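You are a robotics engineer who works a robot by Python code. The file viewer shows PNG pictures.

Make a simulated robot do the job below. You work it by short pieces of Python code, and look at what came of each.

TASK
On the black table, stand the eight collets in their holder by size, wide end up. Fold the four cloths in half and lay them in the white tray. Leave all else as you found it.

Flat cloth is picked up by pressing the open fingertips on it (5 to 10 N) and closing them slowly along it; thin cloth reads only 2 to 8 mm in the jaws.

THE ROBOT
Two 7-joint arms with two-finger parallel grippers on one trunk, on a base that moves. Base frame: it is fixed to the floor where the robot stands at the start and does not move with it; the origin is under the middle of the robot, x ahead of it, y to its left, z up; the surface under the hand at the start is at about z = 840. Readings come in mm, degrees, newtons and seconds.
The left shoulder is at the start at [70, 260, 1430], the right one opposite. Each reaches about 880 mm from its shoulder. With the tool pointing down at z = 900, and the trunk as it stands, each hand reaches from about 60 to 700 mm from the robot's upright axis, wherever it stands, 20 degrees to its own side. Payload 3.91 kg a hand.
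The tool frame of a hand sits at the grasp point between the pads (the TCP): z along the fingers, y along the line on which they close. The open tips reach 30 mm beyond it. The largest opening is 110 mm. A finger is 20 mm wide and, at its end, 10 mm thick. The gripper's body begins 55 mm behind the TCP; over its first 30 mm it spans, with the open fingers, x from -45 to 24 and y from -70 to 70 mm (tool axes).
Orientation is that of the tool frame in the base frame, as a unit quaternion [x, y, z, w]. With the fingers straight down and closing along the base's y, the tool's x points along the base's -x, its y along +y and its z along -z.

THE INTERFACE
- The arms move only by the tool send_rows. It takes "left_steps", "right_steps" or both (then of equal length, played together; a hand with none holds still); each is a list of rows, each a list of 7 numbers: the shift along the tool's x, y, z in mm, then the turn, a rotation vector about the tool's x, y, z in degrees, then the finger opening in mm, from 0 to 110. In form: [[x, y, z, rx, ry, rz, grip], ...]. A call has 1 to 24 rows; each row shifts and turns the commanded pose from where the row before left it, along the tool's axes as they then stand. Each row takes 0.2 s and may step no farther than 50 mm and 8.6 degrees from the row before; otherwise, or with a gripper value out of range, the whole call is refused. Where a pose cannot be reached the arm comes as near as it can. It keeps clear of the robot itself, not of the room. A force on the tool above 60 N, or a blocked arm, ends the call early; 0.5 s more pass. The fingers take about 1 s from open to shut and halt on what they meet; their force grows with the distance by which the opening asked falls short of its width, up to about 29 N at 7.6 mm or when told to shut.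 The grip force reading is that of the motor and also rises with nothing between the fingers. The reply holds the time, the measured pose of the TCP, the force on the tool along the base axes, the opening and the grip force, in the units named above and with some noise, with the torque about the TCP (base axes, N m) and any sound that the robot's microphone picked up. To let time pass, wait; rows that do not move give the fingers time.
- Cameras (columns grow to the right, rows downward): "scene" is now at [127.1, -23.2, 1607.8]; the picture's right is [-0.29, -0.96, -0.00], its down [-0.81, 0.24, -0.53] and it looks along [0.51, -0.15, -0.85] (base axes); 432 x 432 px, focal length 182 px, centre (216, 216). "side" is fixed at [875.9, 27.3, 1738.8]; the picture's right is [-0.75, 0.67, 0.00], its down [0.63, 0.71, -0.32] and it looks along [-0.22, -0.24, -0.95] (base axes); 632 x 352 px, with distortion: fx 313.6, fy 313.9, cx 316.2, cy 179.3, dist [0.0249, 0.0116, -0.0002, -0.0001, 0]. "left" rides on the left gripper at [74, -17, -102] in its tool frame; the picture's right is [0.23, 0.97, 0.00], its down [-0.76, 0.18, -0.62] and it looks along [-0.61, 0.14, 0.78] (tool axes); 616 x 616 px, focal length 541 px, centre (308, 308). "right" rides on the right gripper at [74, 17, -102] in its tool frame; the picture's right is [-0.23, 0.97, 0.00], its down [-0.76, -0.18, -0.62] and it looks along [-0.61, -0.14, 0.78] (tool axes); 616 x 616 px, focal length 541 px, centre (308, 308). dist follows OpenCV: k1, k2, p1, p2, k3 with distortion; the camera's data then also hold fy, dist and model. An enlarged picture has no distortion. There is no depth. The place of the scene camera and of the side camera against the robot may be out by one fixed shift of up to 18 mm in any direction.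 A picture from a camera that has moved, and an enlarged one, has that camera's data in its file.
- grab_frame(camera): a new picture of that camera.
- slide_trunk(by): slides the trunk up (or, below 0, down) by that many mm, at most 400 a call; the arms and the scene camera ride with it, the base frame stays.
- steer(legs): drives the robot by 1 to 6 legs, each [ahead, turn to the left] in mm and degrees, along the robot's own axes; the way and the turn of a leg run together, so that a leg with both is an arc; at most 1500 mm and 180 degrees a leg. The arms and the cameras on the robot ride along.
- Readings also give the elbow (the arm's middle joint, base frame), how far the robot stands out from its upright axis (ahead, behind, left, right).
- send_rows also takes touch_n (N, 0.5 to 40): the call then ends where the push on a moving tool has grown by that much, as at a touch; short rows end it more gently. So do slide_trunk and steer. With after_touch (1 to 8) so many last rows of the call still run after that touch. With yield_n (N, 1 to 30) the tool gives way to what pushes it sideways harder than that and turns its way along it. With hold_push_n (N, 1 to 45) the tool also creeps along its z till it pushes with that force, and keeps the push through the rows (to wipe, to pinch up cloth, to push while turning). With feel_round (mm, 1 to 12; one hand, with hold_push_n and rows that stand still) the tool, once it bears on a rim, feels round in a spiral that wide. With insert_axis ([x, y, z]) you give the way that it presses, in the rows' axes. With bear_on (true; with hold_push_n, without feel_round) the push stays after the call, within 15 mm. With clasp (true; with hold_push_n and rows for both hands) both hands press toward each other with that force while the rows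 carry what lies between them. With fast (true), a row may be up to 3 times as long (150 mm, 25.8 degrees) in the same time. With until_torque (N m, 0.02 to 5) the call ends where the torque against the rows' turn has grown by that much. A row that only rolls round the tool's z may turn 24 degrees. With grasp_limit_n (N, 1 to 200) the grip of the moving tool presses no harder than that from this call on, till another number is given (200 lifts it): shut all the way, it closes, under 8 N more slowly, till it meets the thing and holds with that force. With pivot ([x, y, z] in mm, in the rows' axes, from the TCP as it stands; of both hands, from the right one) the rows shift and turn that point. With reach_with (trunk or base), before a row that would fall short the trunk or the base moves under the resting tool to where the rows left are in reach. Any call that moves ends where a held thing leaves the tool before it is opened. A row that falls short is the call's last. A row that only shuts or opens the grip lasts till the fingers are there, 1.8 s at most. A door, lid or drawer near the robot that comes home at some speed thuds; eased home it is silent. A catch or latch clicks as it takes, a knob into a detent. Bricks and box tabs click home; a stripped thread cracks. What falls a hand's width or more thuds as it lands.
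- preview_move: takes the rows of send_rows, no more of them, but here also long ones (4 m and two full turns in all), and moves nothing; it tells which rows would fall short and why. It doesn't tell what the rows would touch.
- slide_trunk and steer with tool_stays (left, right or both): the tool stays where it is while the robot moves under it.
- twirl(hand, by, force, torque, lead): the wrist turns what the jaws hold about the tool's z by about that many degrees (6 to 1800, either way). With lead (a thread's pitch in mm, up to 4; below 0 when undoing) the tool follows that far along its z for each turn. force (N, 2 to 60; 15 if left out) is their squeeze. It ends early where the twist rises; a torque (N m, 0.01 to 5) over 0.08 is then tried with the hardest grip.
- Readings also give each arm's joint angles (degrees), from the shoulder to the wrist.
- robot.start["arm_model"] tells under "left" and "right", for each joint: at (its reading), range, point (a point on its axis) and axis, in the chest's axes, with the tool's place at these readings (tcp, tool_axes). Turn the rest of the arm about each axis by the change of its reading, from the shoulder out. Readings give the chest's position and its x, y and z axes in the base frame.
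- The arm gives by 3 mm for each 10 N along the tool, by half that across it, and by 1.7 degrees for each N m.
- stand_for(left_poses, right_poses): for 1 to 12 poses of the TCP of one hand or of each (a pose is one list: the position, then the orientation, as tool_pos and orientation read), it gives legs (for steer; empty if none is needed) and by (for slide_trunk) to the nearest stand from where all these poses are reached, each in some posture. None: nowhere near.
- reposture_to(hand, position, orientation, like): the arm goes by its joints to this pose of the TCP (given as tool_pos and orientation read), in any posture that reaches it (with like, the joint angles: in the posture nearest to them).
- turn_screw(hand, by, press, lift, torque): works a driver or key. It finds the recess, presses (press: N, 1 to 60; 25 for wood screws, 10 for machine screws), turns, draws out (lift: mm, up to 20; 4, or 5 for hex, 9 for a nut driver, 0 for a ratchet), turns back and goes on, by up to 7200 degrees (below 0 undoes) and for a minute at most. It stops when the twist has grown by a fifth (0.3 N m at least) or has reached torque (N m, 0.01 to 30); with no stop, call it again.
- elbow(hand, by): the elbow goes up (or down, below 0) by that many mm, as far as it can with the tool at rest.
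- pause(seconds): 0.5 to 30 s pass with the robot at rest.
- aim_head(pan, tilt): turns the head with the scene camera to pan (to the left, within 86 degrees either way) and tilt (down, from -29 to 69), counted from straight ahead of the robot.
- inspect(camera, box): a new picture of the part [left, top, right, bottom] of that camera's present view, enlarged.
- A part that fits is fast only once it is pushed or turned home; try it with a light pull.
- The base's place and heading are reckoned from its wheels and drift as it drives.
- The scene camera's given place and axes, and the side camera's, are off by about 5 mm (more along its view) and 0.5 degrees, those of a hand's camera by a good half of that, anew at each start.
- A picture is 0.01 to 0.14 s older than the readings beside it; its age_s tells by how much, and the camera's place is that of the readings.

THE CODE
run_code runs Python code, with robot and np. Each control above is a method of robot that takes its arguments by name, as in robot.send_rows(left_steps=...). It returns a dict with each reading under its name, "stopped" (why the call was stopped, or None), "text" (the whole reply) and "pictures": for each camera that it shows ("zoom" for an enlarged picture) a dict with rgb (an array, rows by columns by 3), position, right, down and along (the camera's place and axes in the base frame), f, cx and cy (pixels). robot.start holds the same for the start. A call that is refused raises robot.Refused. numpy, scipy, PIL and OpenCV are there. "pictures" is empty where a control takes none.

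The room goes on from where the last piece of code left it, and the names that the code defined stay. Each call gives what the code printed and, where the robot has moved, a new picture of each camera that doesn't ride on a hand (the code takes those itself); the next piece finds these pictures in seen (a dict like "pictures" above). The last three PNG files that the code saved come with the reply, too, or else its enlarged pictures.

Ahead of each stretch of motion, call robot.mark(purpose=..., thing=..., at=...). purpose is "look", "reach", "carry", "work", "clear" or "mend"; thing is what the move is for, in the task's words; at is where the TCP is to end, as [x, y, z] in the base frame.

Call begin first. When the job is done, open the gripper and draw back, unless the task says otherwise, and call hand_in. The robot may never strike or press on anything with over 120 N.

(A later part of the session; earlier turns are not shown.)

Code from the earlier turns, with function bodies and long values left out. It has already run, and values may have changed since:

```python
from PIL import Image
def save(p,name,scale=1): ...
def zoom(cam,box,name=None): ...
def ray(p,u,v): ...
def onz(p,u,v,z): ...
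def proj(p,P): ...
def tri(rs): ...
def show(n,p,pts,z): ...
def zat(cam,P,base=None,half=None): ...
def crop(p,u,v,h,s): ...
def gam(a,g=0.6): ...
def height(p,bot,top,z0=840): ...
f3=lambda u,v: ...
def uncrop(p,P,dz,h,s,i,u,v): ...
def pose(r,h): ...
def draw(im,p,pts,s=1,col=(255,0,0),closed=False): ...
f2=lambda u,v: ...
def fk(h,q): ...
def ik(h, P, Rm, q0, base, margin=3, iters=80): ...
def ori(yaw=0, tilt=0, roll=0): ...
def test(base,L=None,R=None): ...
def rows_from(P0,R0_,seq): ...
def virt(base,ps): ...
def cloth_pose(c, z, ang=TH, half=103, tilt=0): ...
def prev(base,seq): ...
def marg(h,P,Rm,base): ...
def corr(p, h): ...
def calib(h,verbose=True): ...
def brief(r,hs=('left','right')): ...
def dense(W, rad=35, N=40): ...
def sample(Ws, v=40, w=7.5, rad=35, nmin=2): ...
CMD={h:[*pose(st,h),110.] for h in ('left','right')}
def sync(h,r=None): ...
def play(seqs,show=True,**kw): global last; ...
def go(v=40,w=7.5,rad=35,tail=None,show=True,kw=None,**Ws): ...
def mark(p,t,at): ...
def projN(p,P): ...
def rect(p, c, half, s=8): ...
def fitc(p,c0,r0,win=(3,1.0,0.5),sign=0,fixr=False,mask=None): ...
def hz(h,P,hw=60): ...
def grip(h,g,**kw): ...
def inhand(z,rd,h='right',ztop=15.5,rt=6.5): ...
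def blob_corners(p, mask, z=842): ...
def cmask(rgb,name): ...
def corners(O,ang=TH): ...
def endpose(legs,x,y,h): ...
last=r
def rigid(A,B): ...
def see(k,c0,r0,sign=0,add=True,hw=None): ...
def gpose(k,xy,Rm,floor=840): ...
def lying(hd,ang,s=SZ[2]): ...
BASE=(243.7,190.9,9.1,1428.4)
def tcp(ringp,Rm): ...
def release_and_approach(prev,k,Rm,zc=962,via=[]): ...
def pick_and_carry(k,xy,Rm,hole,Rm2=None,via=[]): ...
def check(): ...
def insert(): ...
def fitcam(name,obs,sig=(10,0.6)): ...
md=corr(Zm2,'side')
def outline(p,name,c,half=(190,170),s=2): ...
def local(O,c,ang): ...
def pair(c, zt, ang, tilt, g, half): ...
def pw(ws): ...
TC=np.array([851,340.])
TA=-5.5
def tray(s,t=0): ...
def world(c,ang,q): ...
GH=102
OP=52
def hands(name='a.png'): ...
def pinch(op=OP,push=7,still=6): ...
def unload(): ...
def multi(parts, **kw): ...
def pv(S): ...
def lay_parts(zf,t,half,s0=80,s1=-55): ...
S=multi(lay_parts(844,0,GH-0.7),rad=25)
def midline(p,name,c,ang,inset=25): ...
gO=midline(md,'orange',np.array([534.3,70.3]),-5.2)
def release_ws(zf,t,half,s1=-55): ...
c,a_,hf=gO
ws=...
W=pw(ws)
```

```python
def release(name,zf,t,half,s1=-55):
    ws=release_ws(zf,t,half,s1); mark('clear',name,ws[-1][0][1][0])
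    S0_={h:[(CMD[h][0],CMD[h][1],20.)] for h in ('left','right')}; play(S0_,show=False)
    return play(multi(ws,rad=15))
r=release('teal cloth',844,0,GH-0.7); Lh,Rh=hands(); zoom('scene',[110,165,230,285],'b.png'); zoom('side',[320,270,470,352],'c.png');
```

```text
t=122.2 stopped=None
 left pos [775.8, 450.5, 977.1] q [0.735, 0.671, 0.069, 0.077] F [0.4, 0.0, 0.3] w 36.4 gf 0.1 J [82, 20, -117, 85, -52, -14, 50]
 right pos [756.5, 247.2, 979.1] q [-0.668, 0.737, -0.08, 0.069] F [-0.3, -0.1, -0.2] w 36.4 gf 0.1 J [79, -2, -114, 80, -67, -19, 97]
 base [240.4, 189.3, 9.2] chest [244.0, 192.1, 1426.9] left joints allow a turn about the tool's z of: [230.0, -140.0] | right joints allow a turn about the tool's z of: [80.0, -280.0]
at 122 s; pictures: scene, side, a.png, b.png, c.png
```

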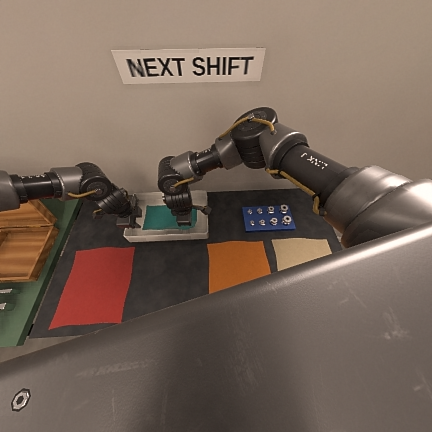

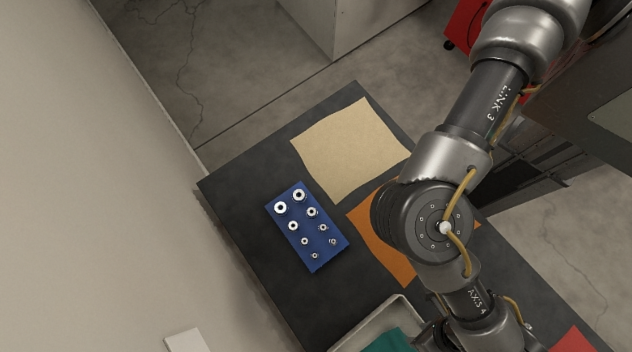

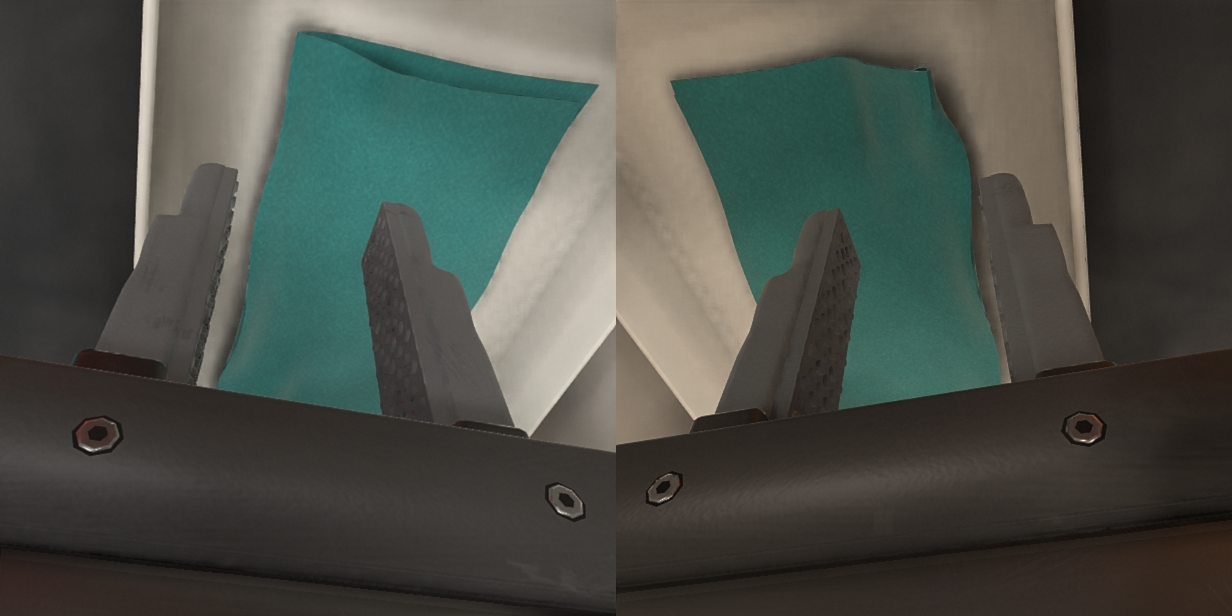

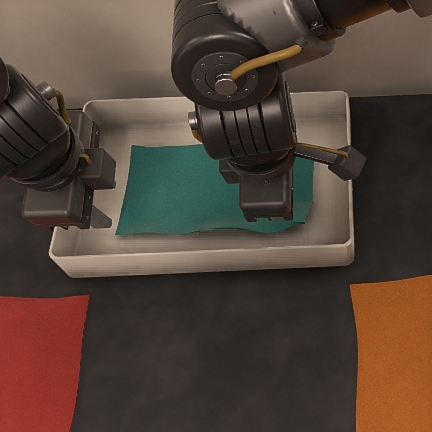

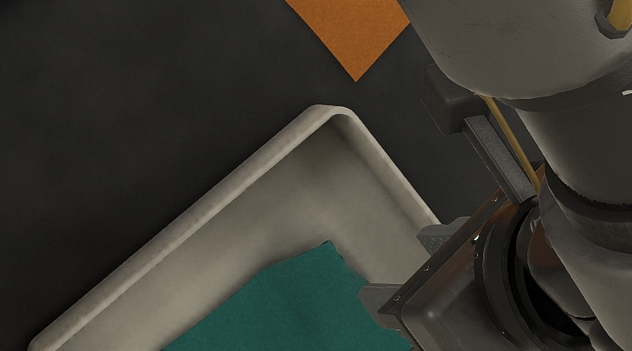

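```python
c,a_,hf=gO; b=pair(c,847,a_,0,OP,hf); mark('reach','orange cloth',b[1][0])
r=play(multi([(pair([660,220],948,a_,5,OP,hf),34),(pair(c,912,a_,0,OP,hf),36),(b,26)],rad=40))
Lh,Rh=hands(); zt=corr(zoom('scene',[115,175,215,255],'b.png'),'scene'); print([CMD[h][0]-pose(last,h)[0] for h in CMD])
```

```text
t=125.6 stopped=None
 left pos [547.2, 165.9, 876.1] q [0.739, 0.674, 0.0, -0.001] F [-0.1, 0.1, 0.1] w 50.4 gf 0.0 J [60, -16, -118, 80, -66, -25, 84]
 right pos [526.5, -38.6, 877.7] q [-0.672, 0.741, -0.001, 0.001] F [0.0, 0.1, 0.2] w 50.4 gf 0.1 J [57, 41, -123, 120, -48, -47, 83]
 base [240.4, 189.3, 9.1] chest [243.7, 191.5, 1427.0] left joints allow a turn about the tool's z of: [80.0, -100.0] | right joints allow a turn about the tool's z of: [90.0, -260.0]
[array([-1.3,  0.2,  0.9]), array([-0.7,  1. , -0.7])]
at 126 s; pictures: scene, side, a.png, b.png
```

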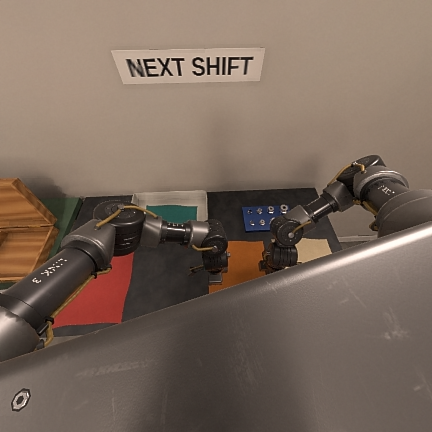

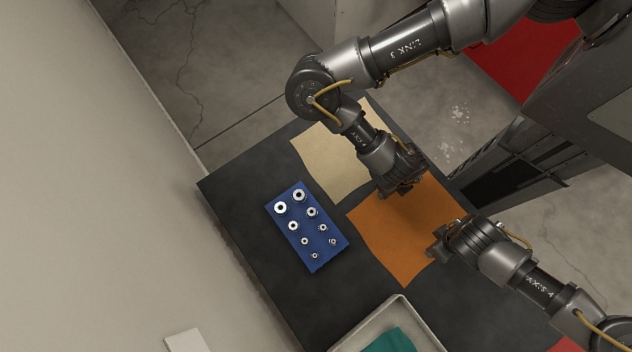

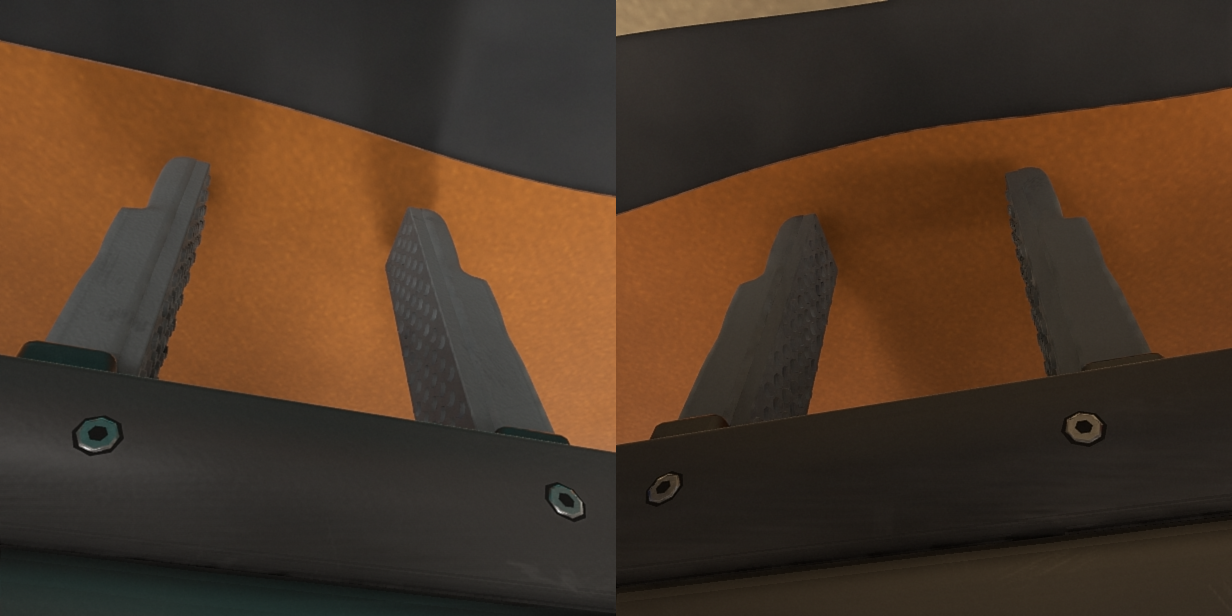

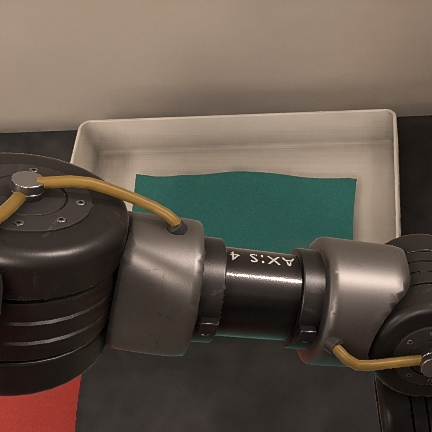

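```python
print('teal far edge',[local(onz(zt,*q,848)[:2],TC,TA) for q in [(136,175),(250,171),(357,179)]])
mark('work','orange cloth',CMD['right'][0])
r=pinch(); hands();
```

```text
teal far edge [array([ 75.7, 127.5]), array([75. , -5.3]), array([  57.7, -130.7])]
t=135.3 stopped=None
 left pos [547.4, 166.0, 871.2] q [0.741, 0.672, -0.001, 0.002] F [0.9, -0.4, 9.9] w 2.4 gf 28.2 J [59, -16, -118, 79, -65, -26, 82]
 right pos [526.6, -36.9, 872.4] q [-0.671, 0.741, -0.001, -0.001] F [-1.2, 1.1, 7.6] w 6.4 gf 6.0 J [56, 41, -123, 118, -48, -47, 82]
 base [240.4, 189.3, 9.1] chest [242.8, 192.4, 1427.1] left joints allow a turn about the tool's z of: [70.0, -100.0] | right joints allow a turn about the tool's z of: [90.0, -260.0]
at 135 s; pictures: scene, side, a.png
```

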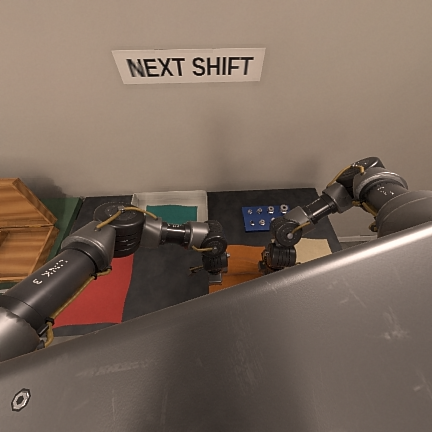

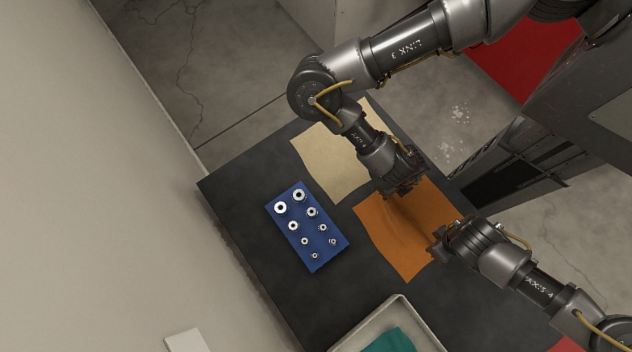

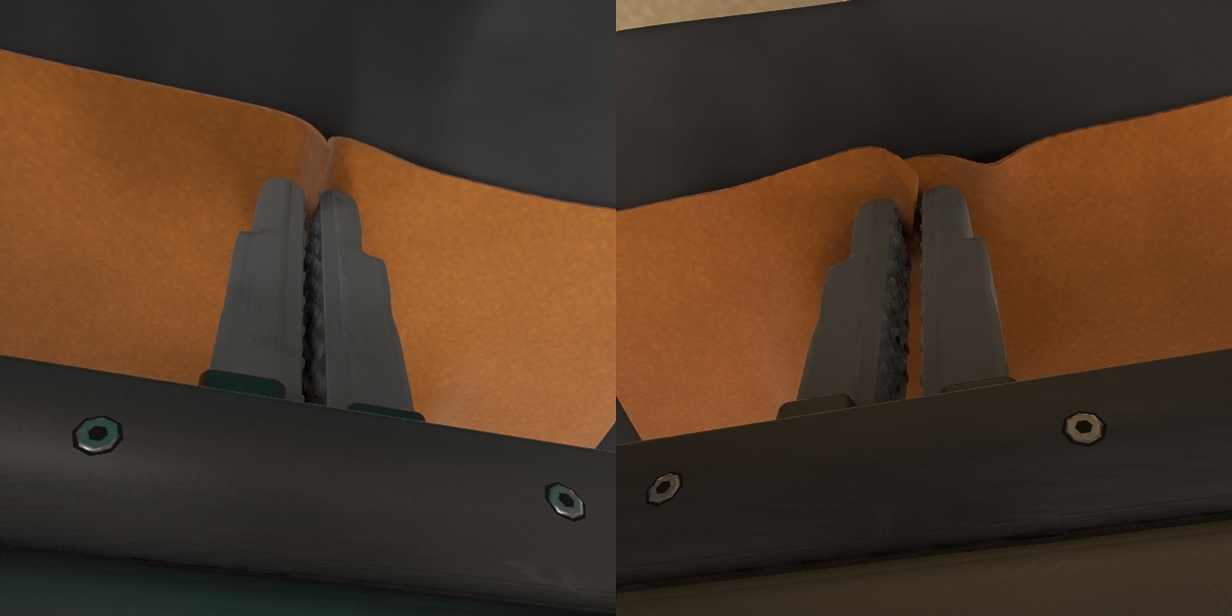

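```python
unload()
r=play({h:[(CMD[h][0],CMD[h][1],0.)]*2 for h in CMD}); hands(); zoom('side',[330,150,490,300],'b.png');
```

```text
t=135.8 stopped=None
 left pos [547.3, 166.0, 871.2] q [0.741, 0.672, -0.001, 0.002] F [1.0, -0.6, 8.5] w 2.4 gf 28.2 J [59, -16, -118, 79, -65, -26, 82]
 right pos [526.6, -36.9, 872.3] q [-0.671, 0.741, -0.001, -0.001] F [-1.2, 1.1, 8.2] w 6.4 gf 6.3 J [56, 41, -123, 118, -48, -47, 82]
 base [240.4, 189.3, 9.2] chest [242.7, 192.4, 1427.1] left joints allow a turn about the tool's z of: [70.0, -100.0] | right joints allow a turn about the tool's z of: [90.0, -260.0]
at 136 s; pictures: scene, side, a.png, b.png
```

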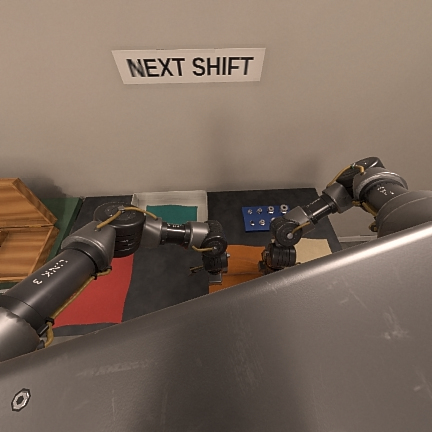

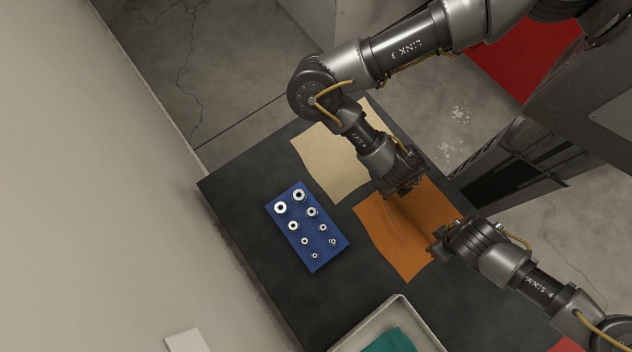

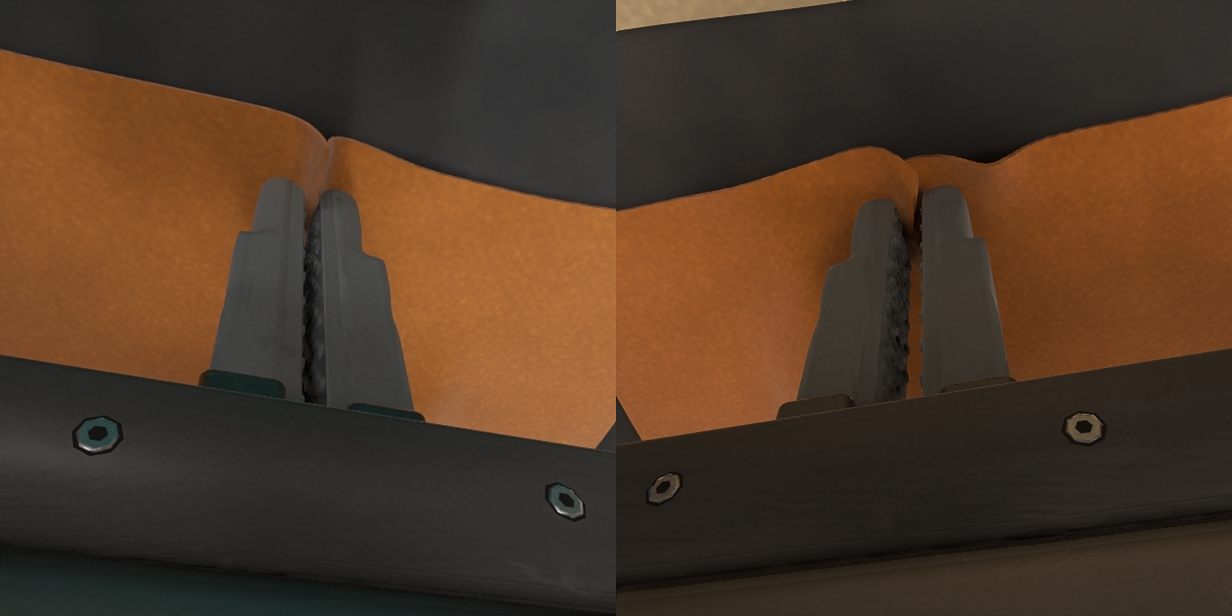

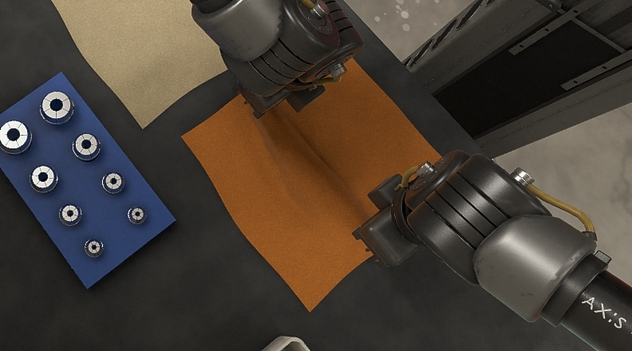

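```python
z=zoom('right',[200,110,420,330]); save(gam(z['rgb'],0.7),'a.png',2)
z=zoom('side',[375,180,435,225]); save(gam(z['rgb'],0.8),'b.png',2)
print(last['text'])
```

```text
clock: 135.8
left_tool_pos: [547.3, 166.0, 871.2]
left_orientation: [0.741, 0.672, -0.001, 0.002]
left_contact_force: [1.0, -0.6, 8.5]
left_mean force: [1.03, -0.7, 8.42]
left_wrist_torque: [-0.01, -0.04, 0.0]
left_width: 2.4
left_grasp_force: 28.2
left_joint angles: [59.0, -15.7, -118.3, 79.2, -65.3, -25.7, 82.0]
left_elbow: [587.0, 380.0, 1231.0]
right_tool_pos: [526.6, -36.9, 872.3]
right_orientation: [-0.671, 0.741, -0.001, -0.001]
right_contact_force: [-1.2, 1.1, 8.2]
right_mean force: [-1.18, 1.16, 8.0]
right_wrist_torque: [0.01, 0.02, -0.03]
right_width: 6.4
right_grasp_force: 6.3
right_joint angles: [56.5, 40.6, -122.7, 118.5, -47.8, -46.7, 81.9]
right_elbow: [631.0, -239.0, 1245.0]
left joints allow a turn about the tool's z of: [70.0, -100.0]
right joints allow a turn about the tool's z of: [90.0, -260.0]
trunk travel left (down, up): [-937.0, 3.0]
robot x, y, heading: [240.4, 189.3, 9.2]
stands out: [440.0, 280.0, 330.0, 560.0]
chest position: [242.7, 192.4, 1427.1]
chest axes: [[0.9875, 0.1573, 0.0007], [-0.1573, 0.9875, -0.0004], [-0.0007, 0.0003, 1.0]]
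head pan, tilt: [-16.6, 58.1]
at 136 s; pictures: a.png, b.png
```

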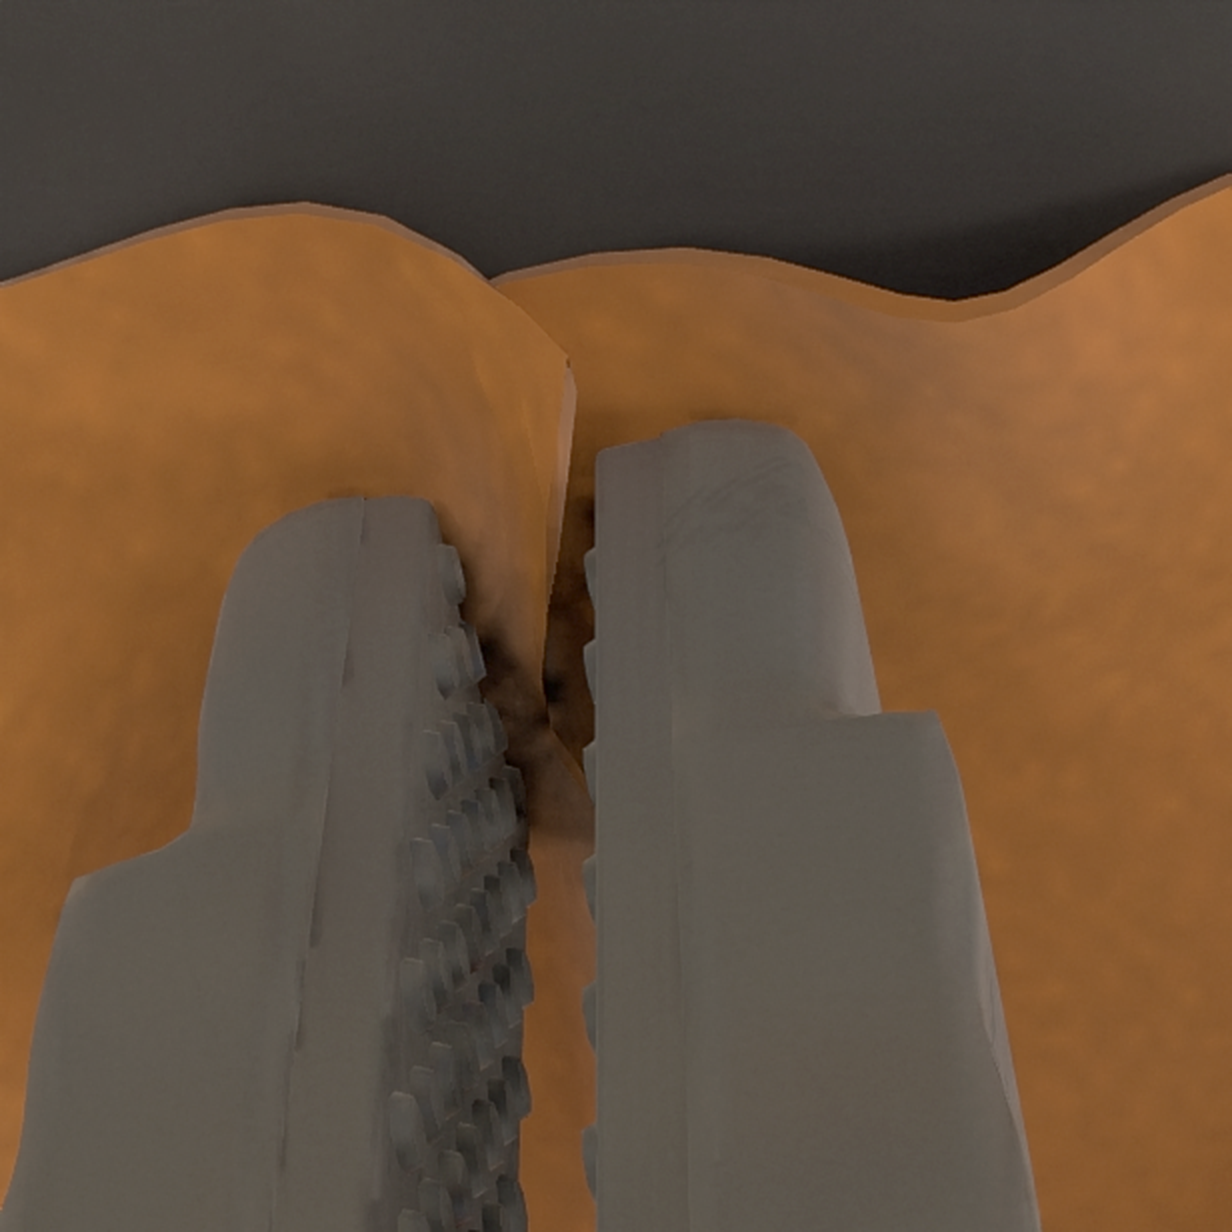

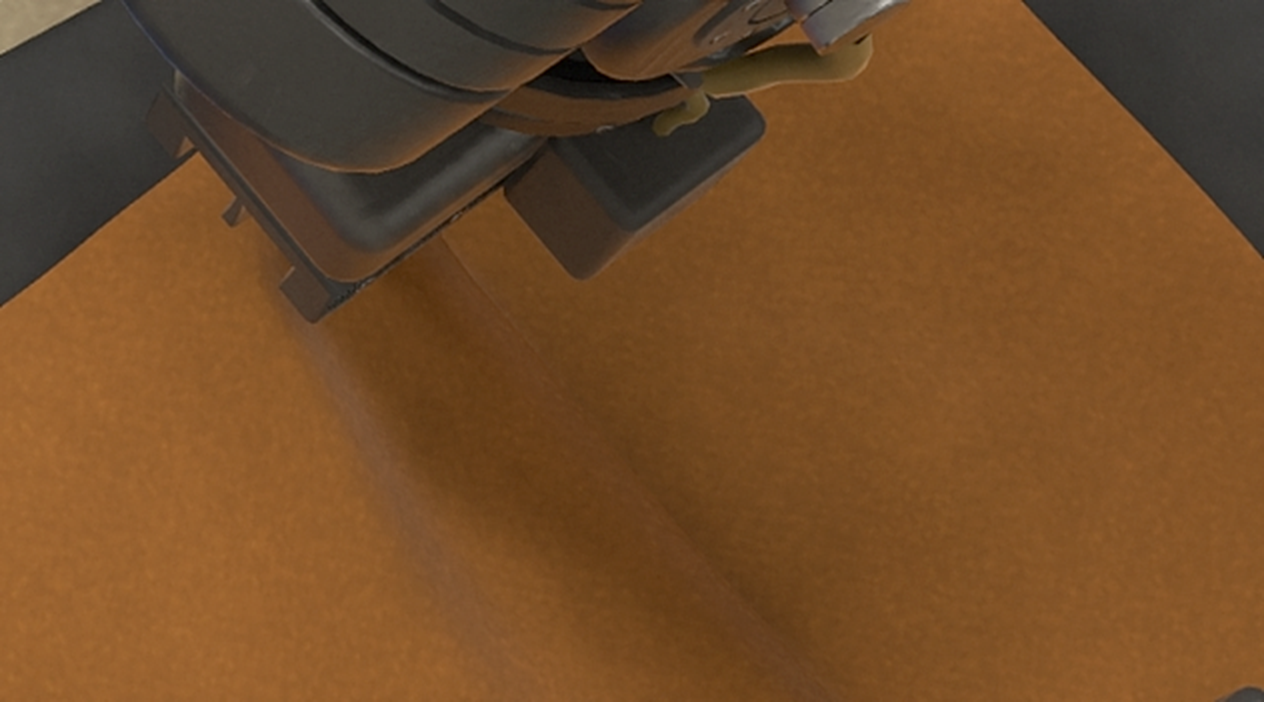

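```python
mark('mend','orange cloth',CMD['right'][0])
r=play({'right':[(CMD['right'][0],CMD['right'][1],float(g)) for g in (14,22,30,38,45,51)]}); hands(); z=zoom('side',[330,150,490,300],'b.png');
```

```text
t=138.3 stopped=None
 right pos [527.6, -36.7, 873.6] q [-0.672, 0.741, 0.001, -0.001] F [-0.5, 0.0, 0.0] w 51.2 gf 0.1 J [57, 41, -123, 119, -48, -46, 82]
 base [240.4, 189.3, 9.2] chest [243.3, 191.8, 1427.0] right joints allow a turn about the tool's z of: [90.0, -260.0]
at 138 s; pictures: scene, side, a.png, b.png
```

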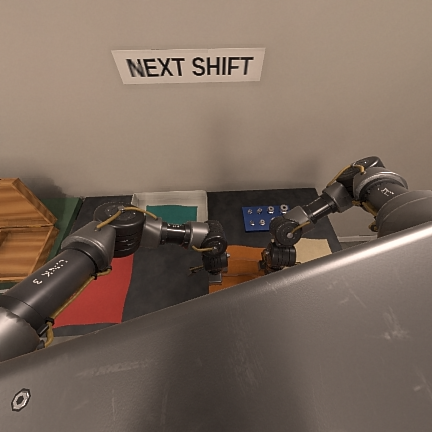

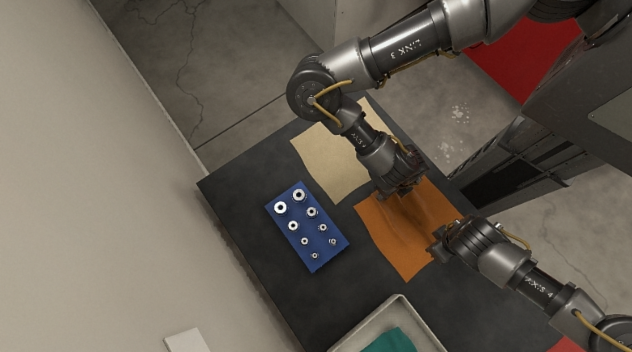

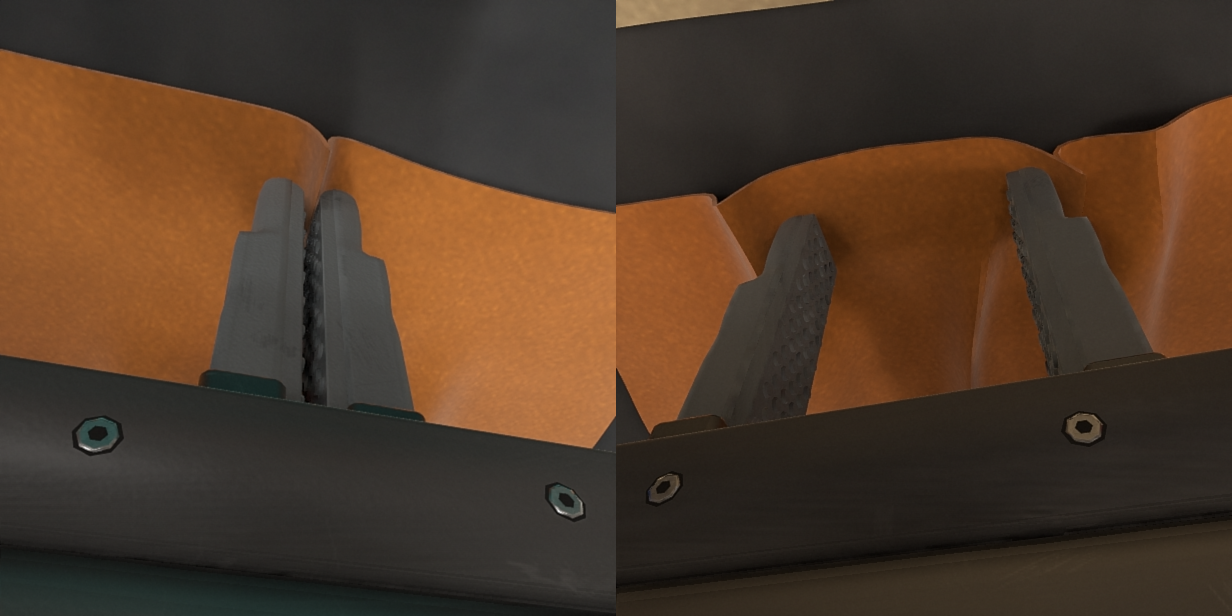

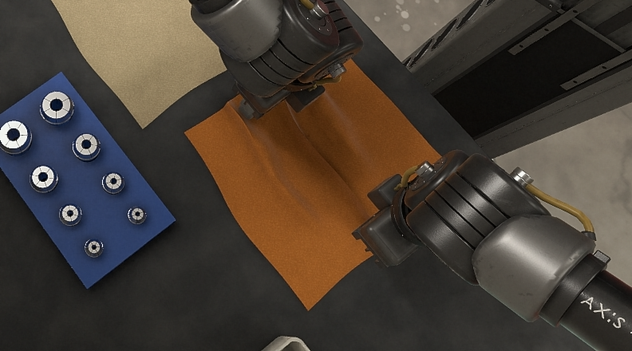

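```python
sync('right')
gs=[51]*4+[46,41,36,31,26,21,16,11,0,0]
r=play({'right':[(CMD['right'][0],CMD['right'][1],float(g)) for g in gs]},hold_push_n=7); hands(); z=zoom('side',[330,150,490,300],'b.png');
z=zoom('right',[200,110,420,330]); save(gam(z['rgb'],0.7),'c.png',1)
```

```text
t=143.1 stopped=None
 right pos [527.9, -35.2, 872.4] q [-0.671, 0.741, -0.004, 0.002] F [1.6, 1.9, 6.4] w 3.2 gf 12.6 J [56, 40, -122, 119, -48, -47, 82]
 base [240.5, 189.3, 9.2] chest [243.1, 192.2, 1427.1] right joints allow a turn about the tool's z of: [90.0, -260.0]
at 143 s; pictures: scene, side, a.png, b.png, c.png
```

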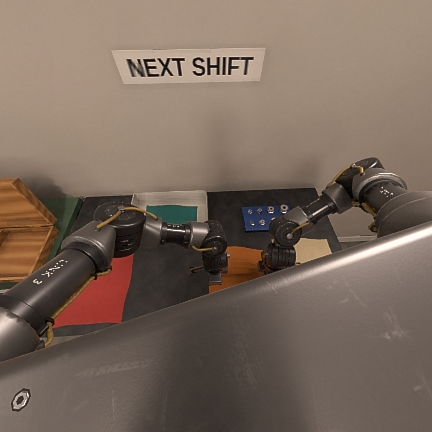

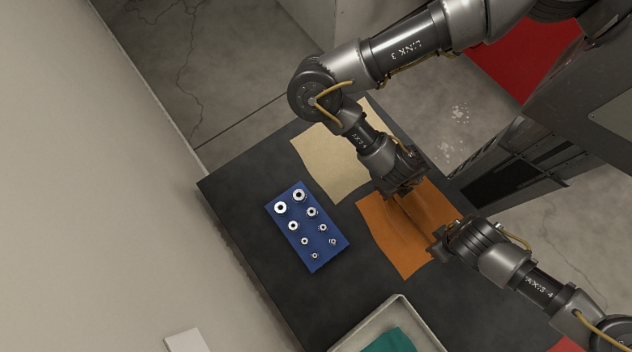

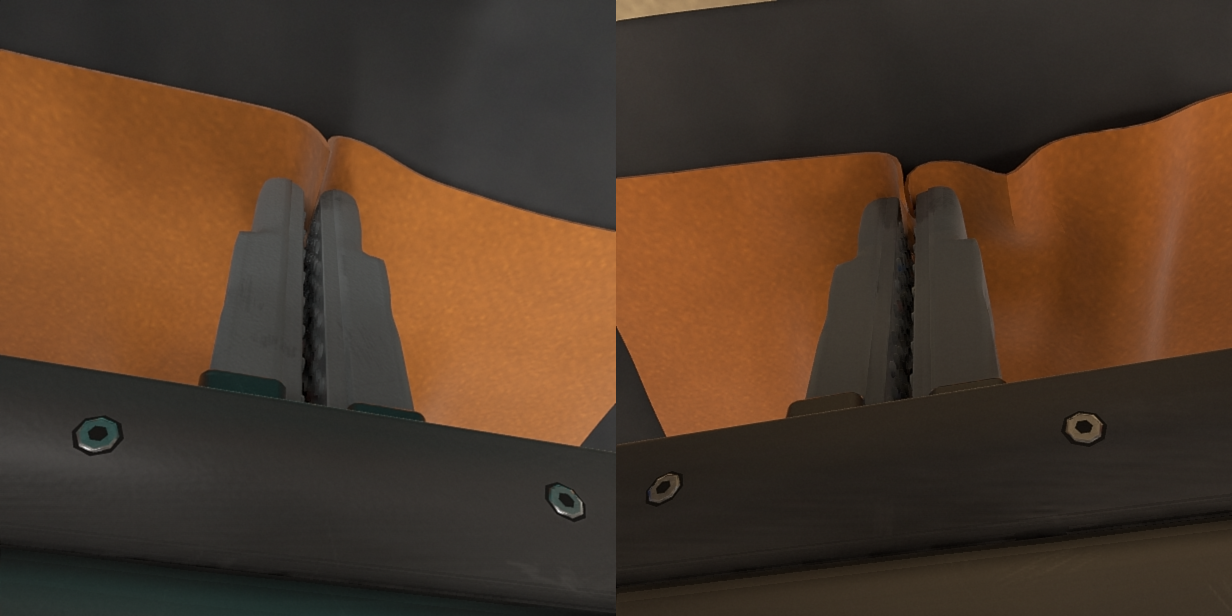

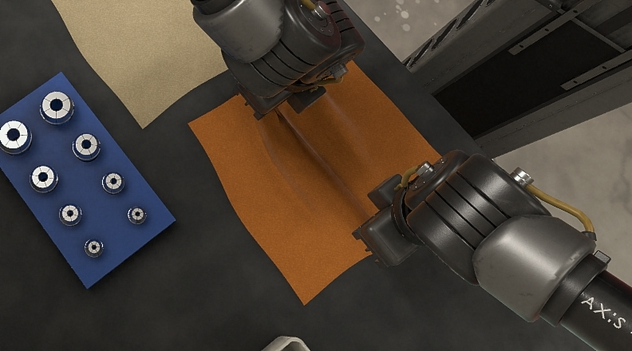

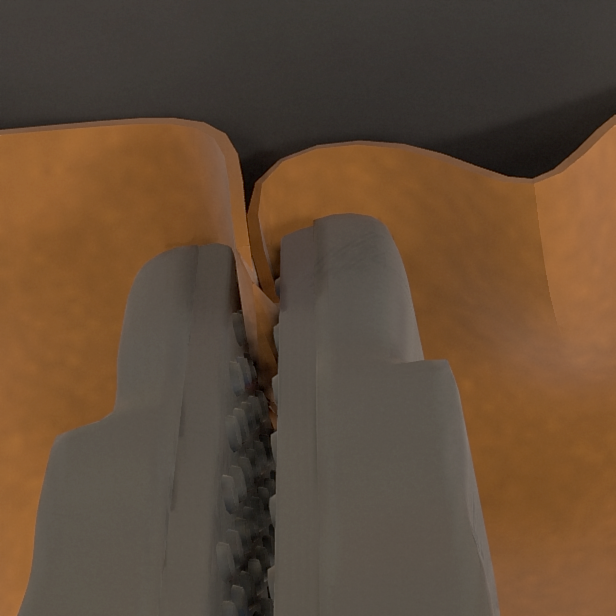

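```python
for h in CMD: sync(h)
CMD['left'][0]=CMD['left'][0]-[0,0,2.4]; CMD['right'][0]=CMD['right'][0]-[0,0,1.8]
hf=float(np.linalg.norm((CMD['left'][0]-CMD['right'][0])[:2])/2)-0.5; print(hf)
e=pair(tray(-205,-60),1052,TA,5,0,hf); mark('work','orange cloth',e[1][0])
S=multi([(pair(c+[5,10],935,a_,0,0,hf),22),(pair(c+[50,120],1030,a_,0,0,hf),28),(e,26)],rad=45); print(pv(S))
r=play(S); Lh,Rh=hands(); zs=corr(zoom('scene',[110,170,270,330],'b.png'),'scene'); zsd=corr(zoom('side',[330,180,632,352],'c.png'),'side')
```

```text
100.52160659977648
every row is in reach
t=146.8 stopped=None
 left pos [648.6, 400.5, 1081.5] q [0.74, 0.672, 0.027, 0.031] F [-0.1, -0.9, 0.1] w 2.4 gf 28.5 J [94, 20, -114, 119, -68, -13, 82]
 right pos [629.8, 200.1, 1079.2] q [-0.672, 0.74, -0.029, 0.028] F [0.1, 0.7, 0.7] w 3.2 gf 11.8 J [95, 1, -116, 119, -67, -11, 130]
 base [240.4, 189.3, 9.2] chest [243.9, 192.2, 1427.2] left joints allow a turn about the tool's z of: [260.0, -90.0] | right joints allow a turn about the tool's z of: [40.0, -310.0]
at 148 s; pictures: scene, side, a.png, b.png, c.png
```

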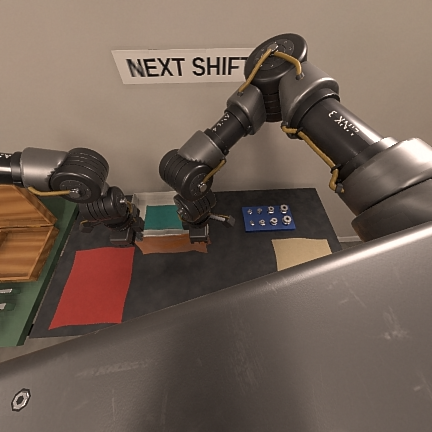

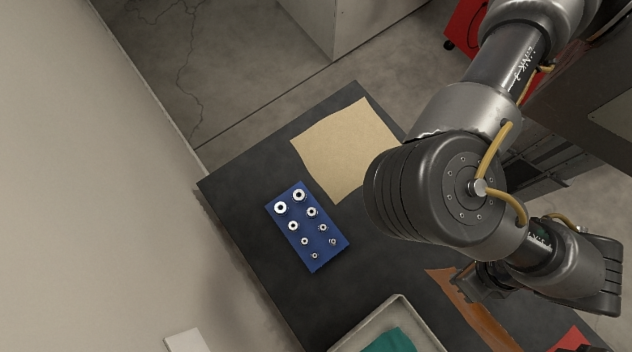

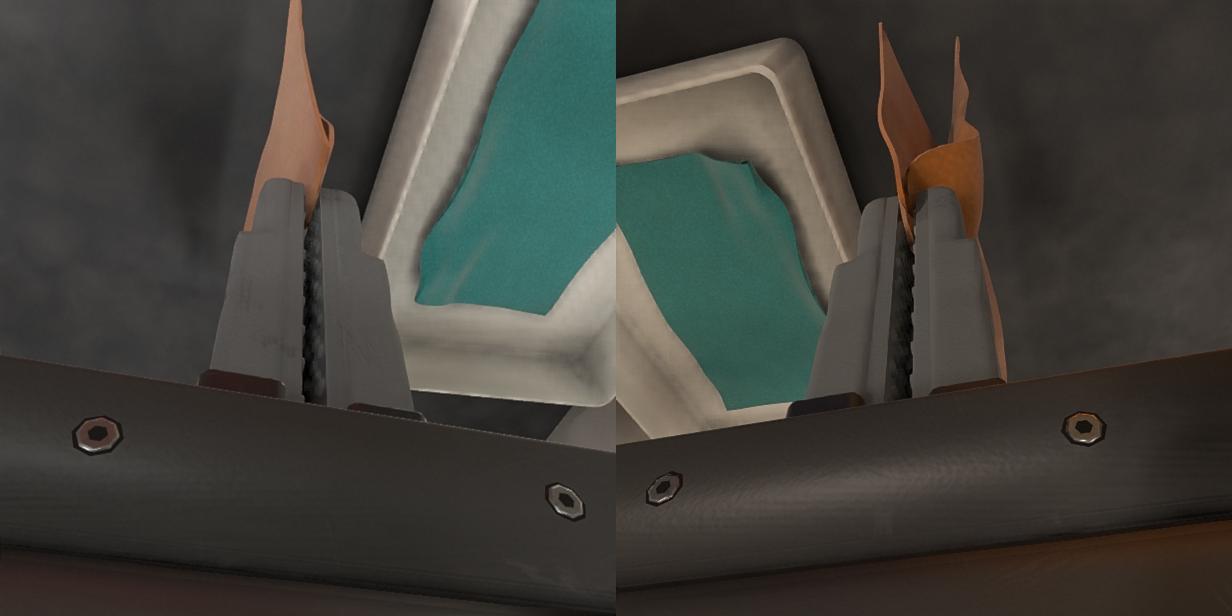

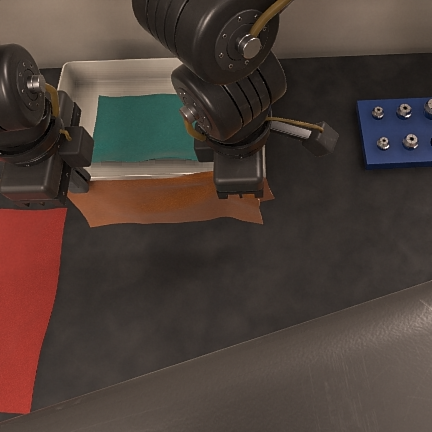

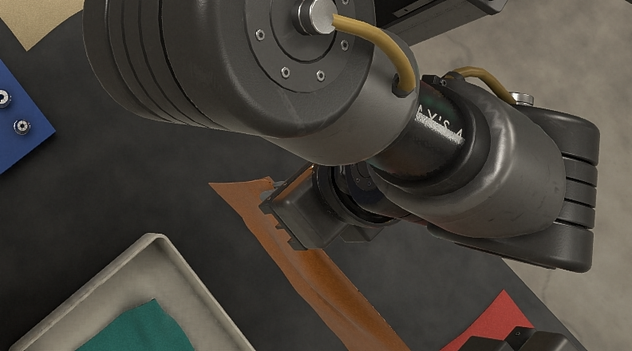

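```python
for n,rs in dict(Rnear=[ray(zs,262,223),ray(Rh,958-616,38)],Rfar=[ray(zs,274,198),ray(Rh,881-616,23)],Rfar2=[ray(zsd,208,183),ray(Rh,881-616,23)],Lnear=[ray(zs,91,226),ray(Lh,296,-10)]).items():
    P,e=tri(rs); print(n,P,local(P[:2],TC,TA),e)
print('teal (right cam)',[local(onz(Rh,u-616,v,849)[:2],TC,TA) for u,v in [(748,162),(788,205),(800,260),(697,153)]])
print('teal (scene)',[local(onz(zs,u,v,848)[:2],TC,TA) for u,v in [(98,97),(92,162),(150,160)]])
z=zoom('right',[60,110,220,270]); save(gam(z['rgb'],0.7),'a.png',1.5)
```

```text
Rnear [620.8 186.1 921.3] [-214.4 -175.3] [0.8502178724391687, 0.850217872439209]
Rfar [644.3 165.2 951.9] [-189.  -193.8] [0.38855391106078113, 0.38855391106073156]
Rfar2 [644.3 165.1 950.6] [-189.  -193.9] [0.05650008380826125, 0.05650008380825849]
Lnear [653.9 431.9 920.4] [-205.    72.6] [1.4047995877644666, 1.4047995877646655]
teal (right cam) [array([ -59.1, -114.1]), array([-73.6, -78.8]), array([-64.7, -33. ]), array([ -27.6, -126.7])]
teal (scene) [array([ 73.2, 128.3]), array([-63.3, 118.2]), array([-64.2,  18.6])]
at 148 s; pictures: a.png
```

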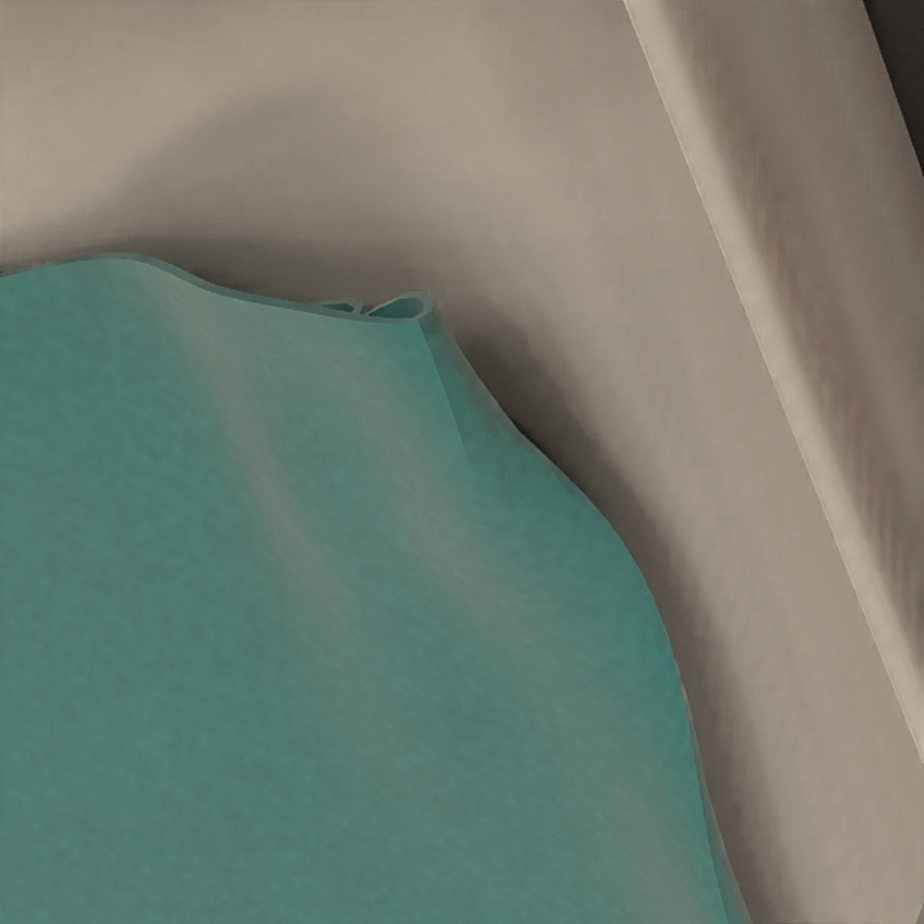

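```python
sync('left');sync('right')
parts=lay_parts(850,0,hf,s0=82,s1=-53); parts[0]=(pair(tray(-125,-20),1062,TA,11,0,hf),26)
S=multi(parts,rad=25); print(len(S['left']),pv(S))
mark('carry','orange cloth',S['right'][-1][0])
r=play(S); hands(); zoom('scene',[110,165,230,285],'b.png'); zoom('side',[320,270,470,352],'c.png');
```

```text
26 every row is in reach
t=154.2 stopped=None
 left pos [798.8, 446.9, 887.3] q [0.732, 0.663, 0.106, 0.117] F [0.2, -1.7, 0.6] w 2.4 gf 28.5 J [72, 16, -123, 70, -35, -17, 41]
 right pos [779.1, 244.9, 887.8] q [-0.665, 0.73, -0.119, 0.104] F [0.3, 2.1, 2.2] w 3.2 gf 12.4 J [70, -6, -122, 63, -54, -24, 87]
 base [240.4, 189.3, 9.2] chest [243.6, 192.1, 1426.6] left joints allow a turn about the tool's z of: [230.0, -280.0] | right joints allow a turn about the tool's z of: [230.0, -270.0]
at 154 s; pictures: scene, side, a.png, b.png, c.png
```

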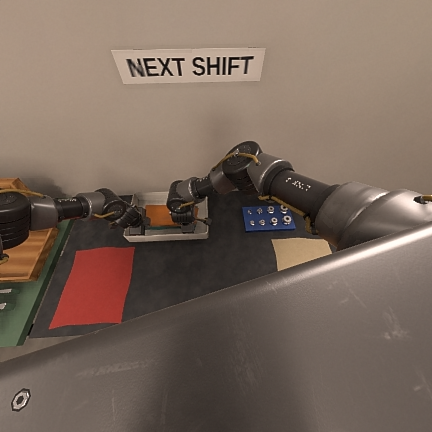

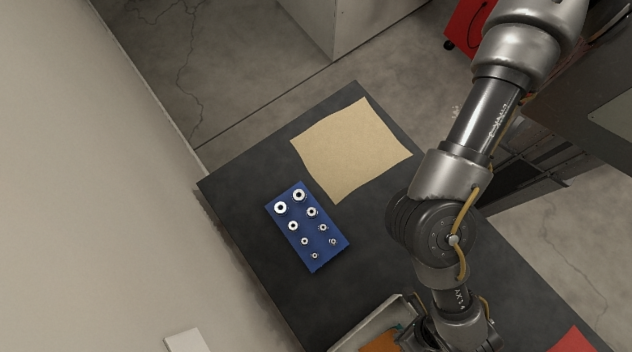

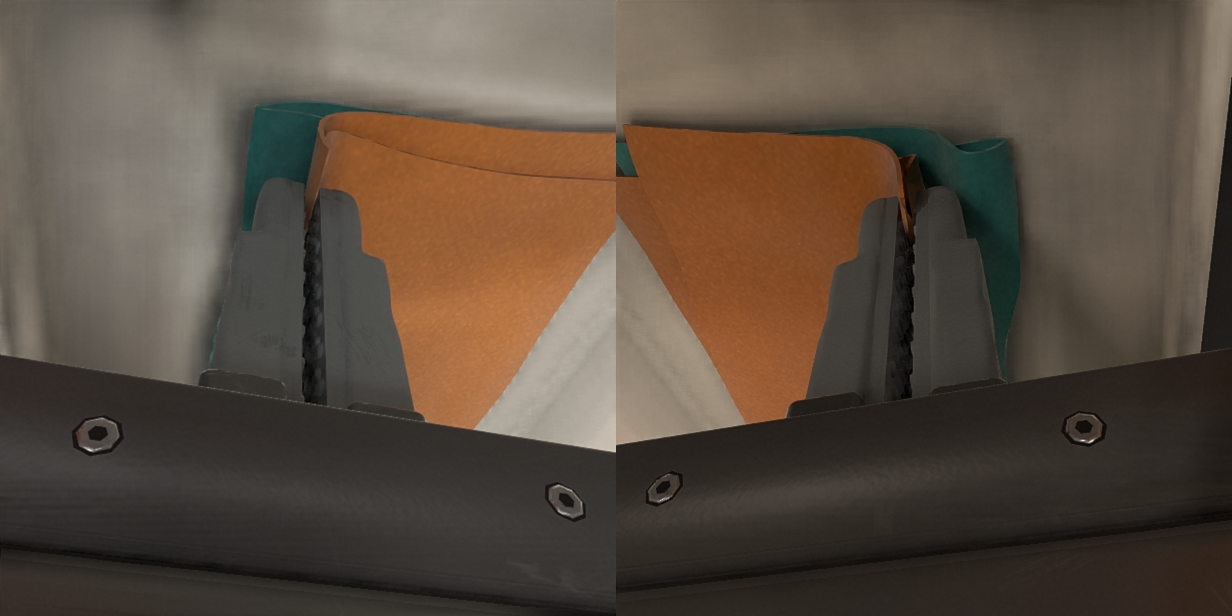

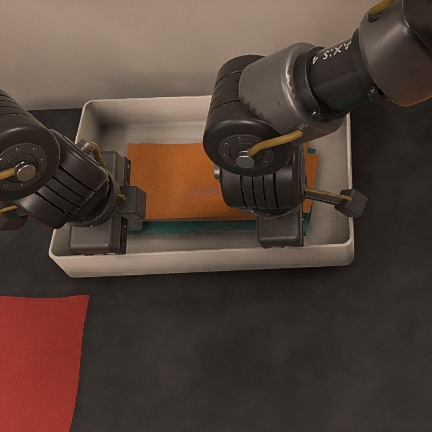

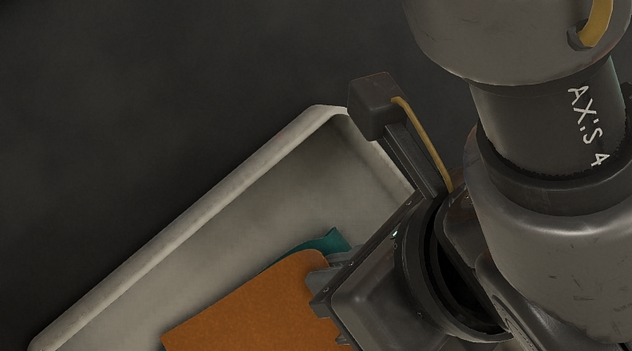

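```python
r=release('orange cloth',850,0,hf,s1=-53); Lh,Rh=hands(); zs=corr(zoom('scene',[110,165,230,285],'b.png'),'scene')
Image.fromarray(np.hstack([rect(Lh,[TC[0]+10,TC[1]+70,853],(125,115),3),rect(Rh,[TC[0]-5,TC[1]-70,853],(125,115),3)])).save('c.png')
```

```text
t=157.0 stopped=None
 left pos [776.5, 449.0, 985.3] q [0.735, 0.671, 0.071, 0.075] F [0.3, 0.5, 0.2] w 36.4 gf 0.1 J [84, 20, -119, 86, -51, -14, 51]
 right pos [756.8, 246.9, 984.9] q [-0.669, 0.736, -0.077, 0.07] F [-0.2, 0.0, -0.3] w 36.0 gf 0.1 J [79, -1, -112, 80, -68, -20, 96]
 base [240.4, 189.3, 9.2] chest [243.7, 192.1, 1427.2] left joints allow a turn about the tool's z of: [230.0, -140.0] | right joints allow a turn about the tool's z of: [80.0, -290.0]
at 157 s; pictures: scene, side, a.png, b.png, c.png
```

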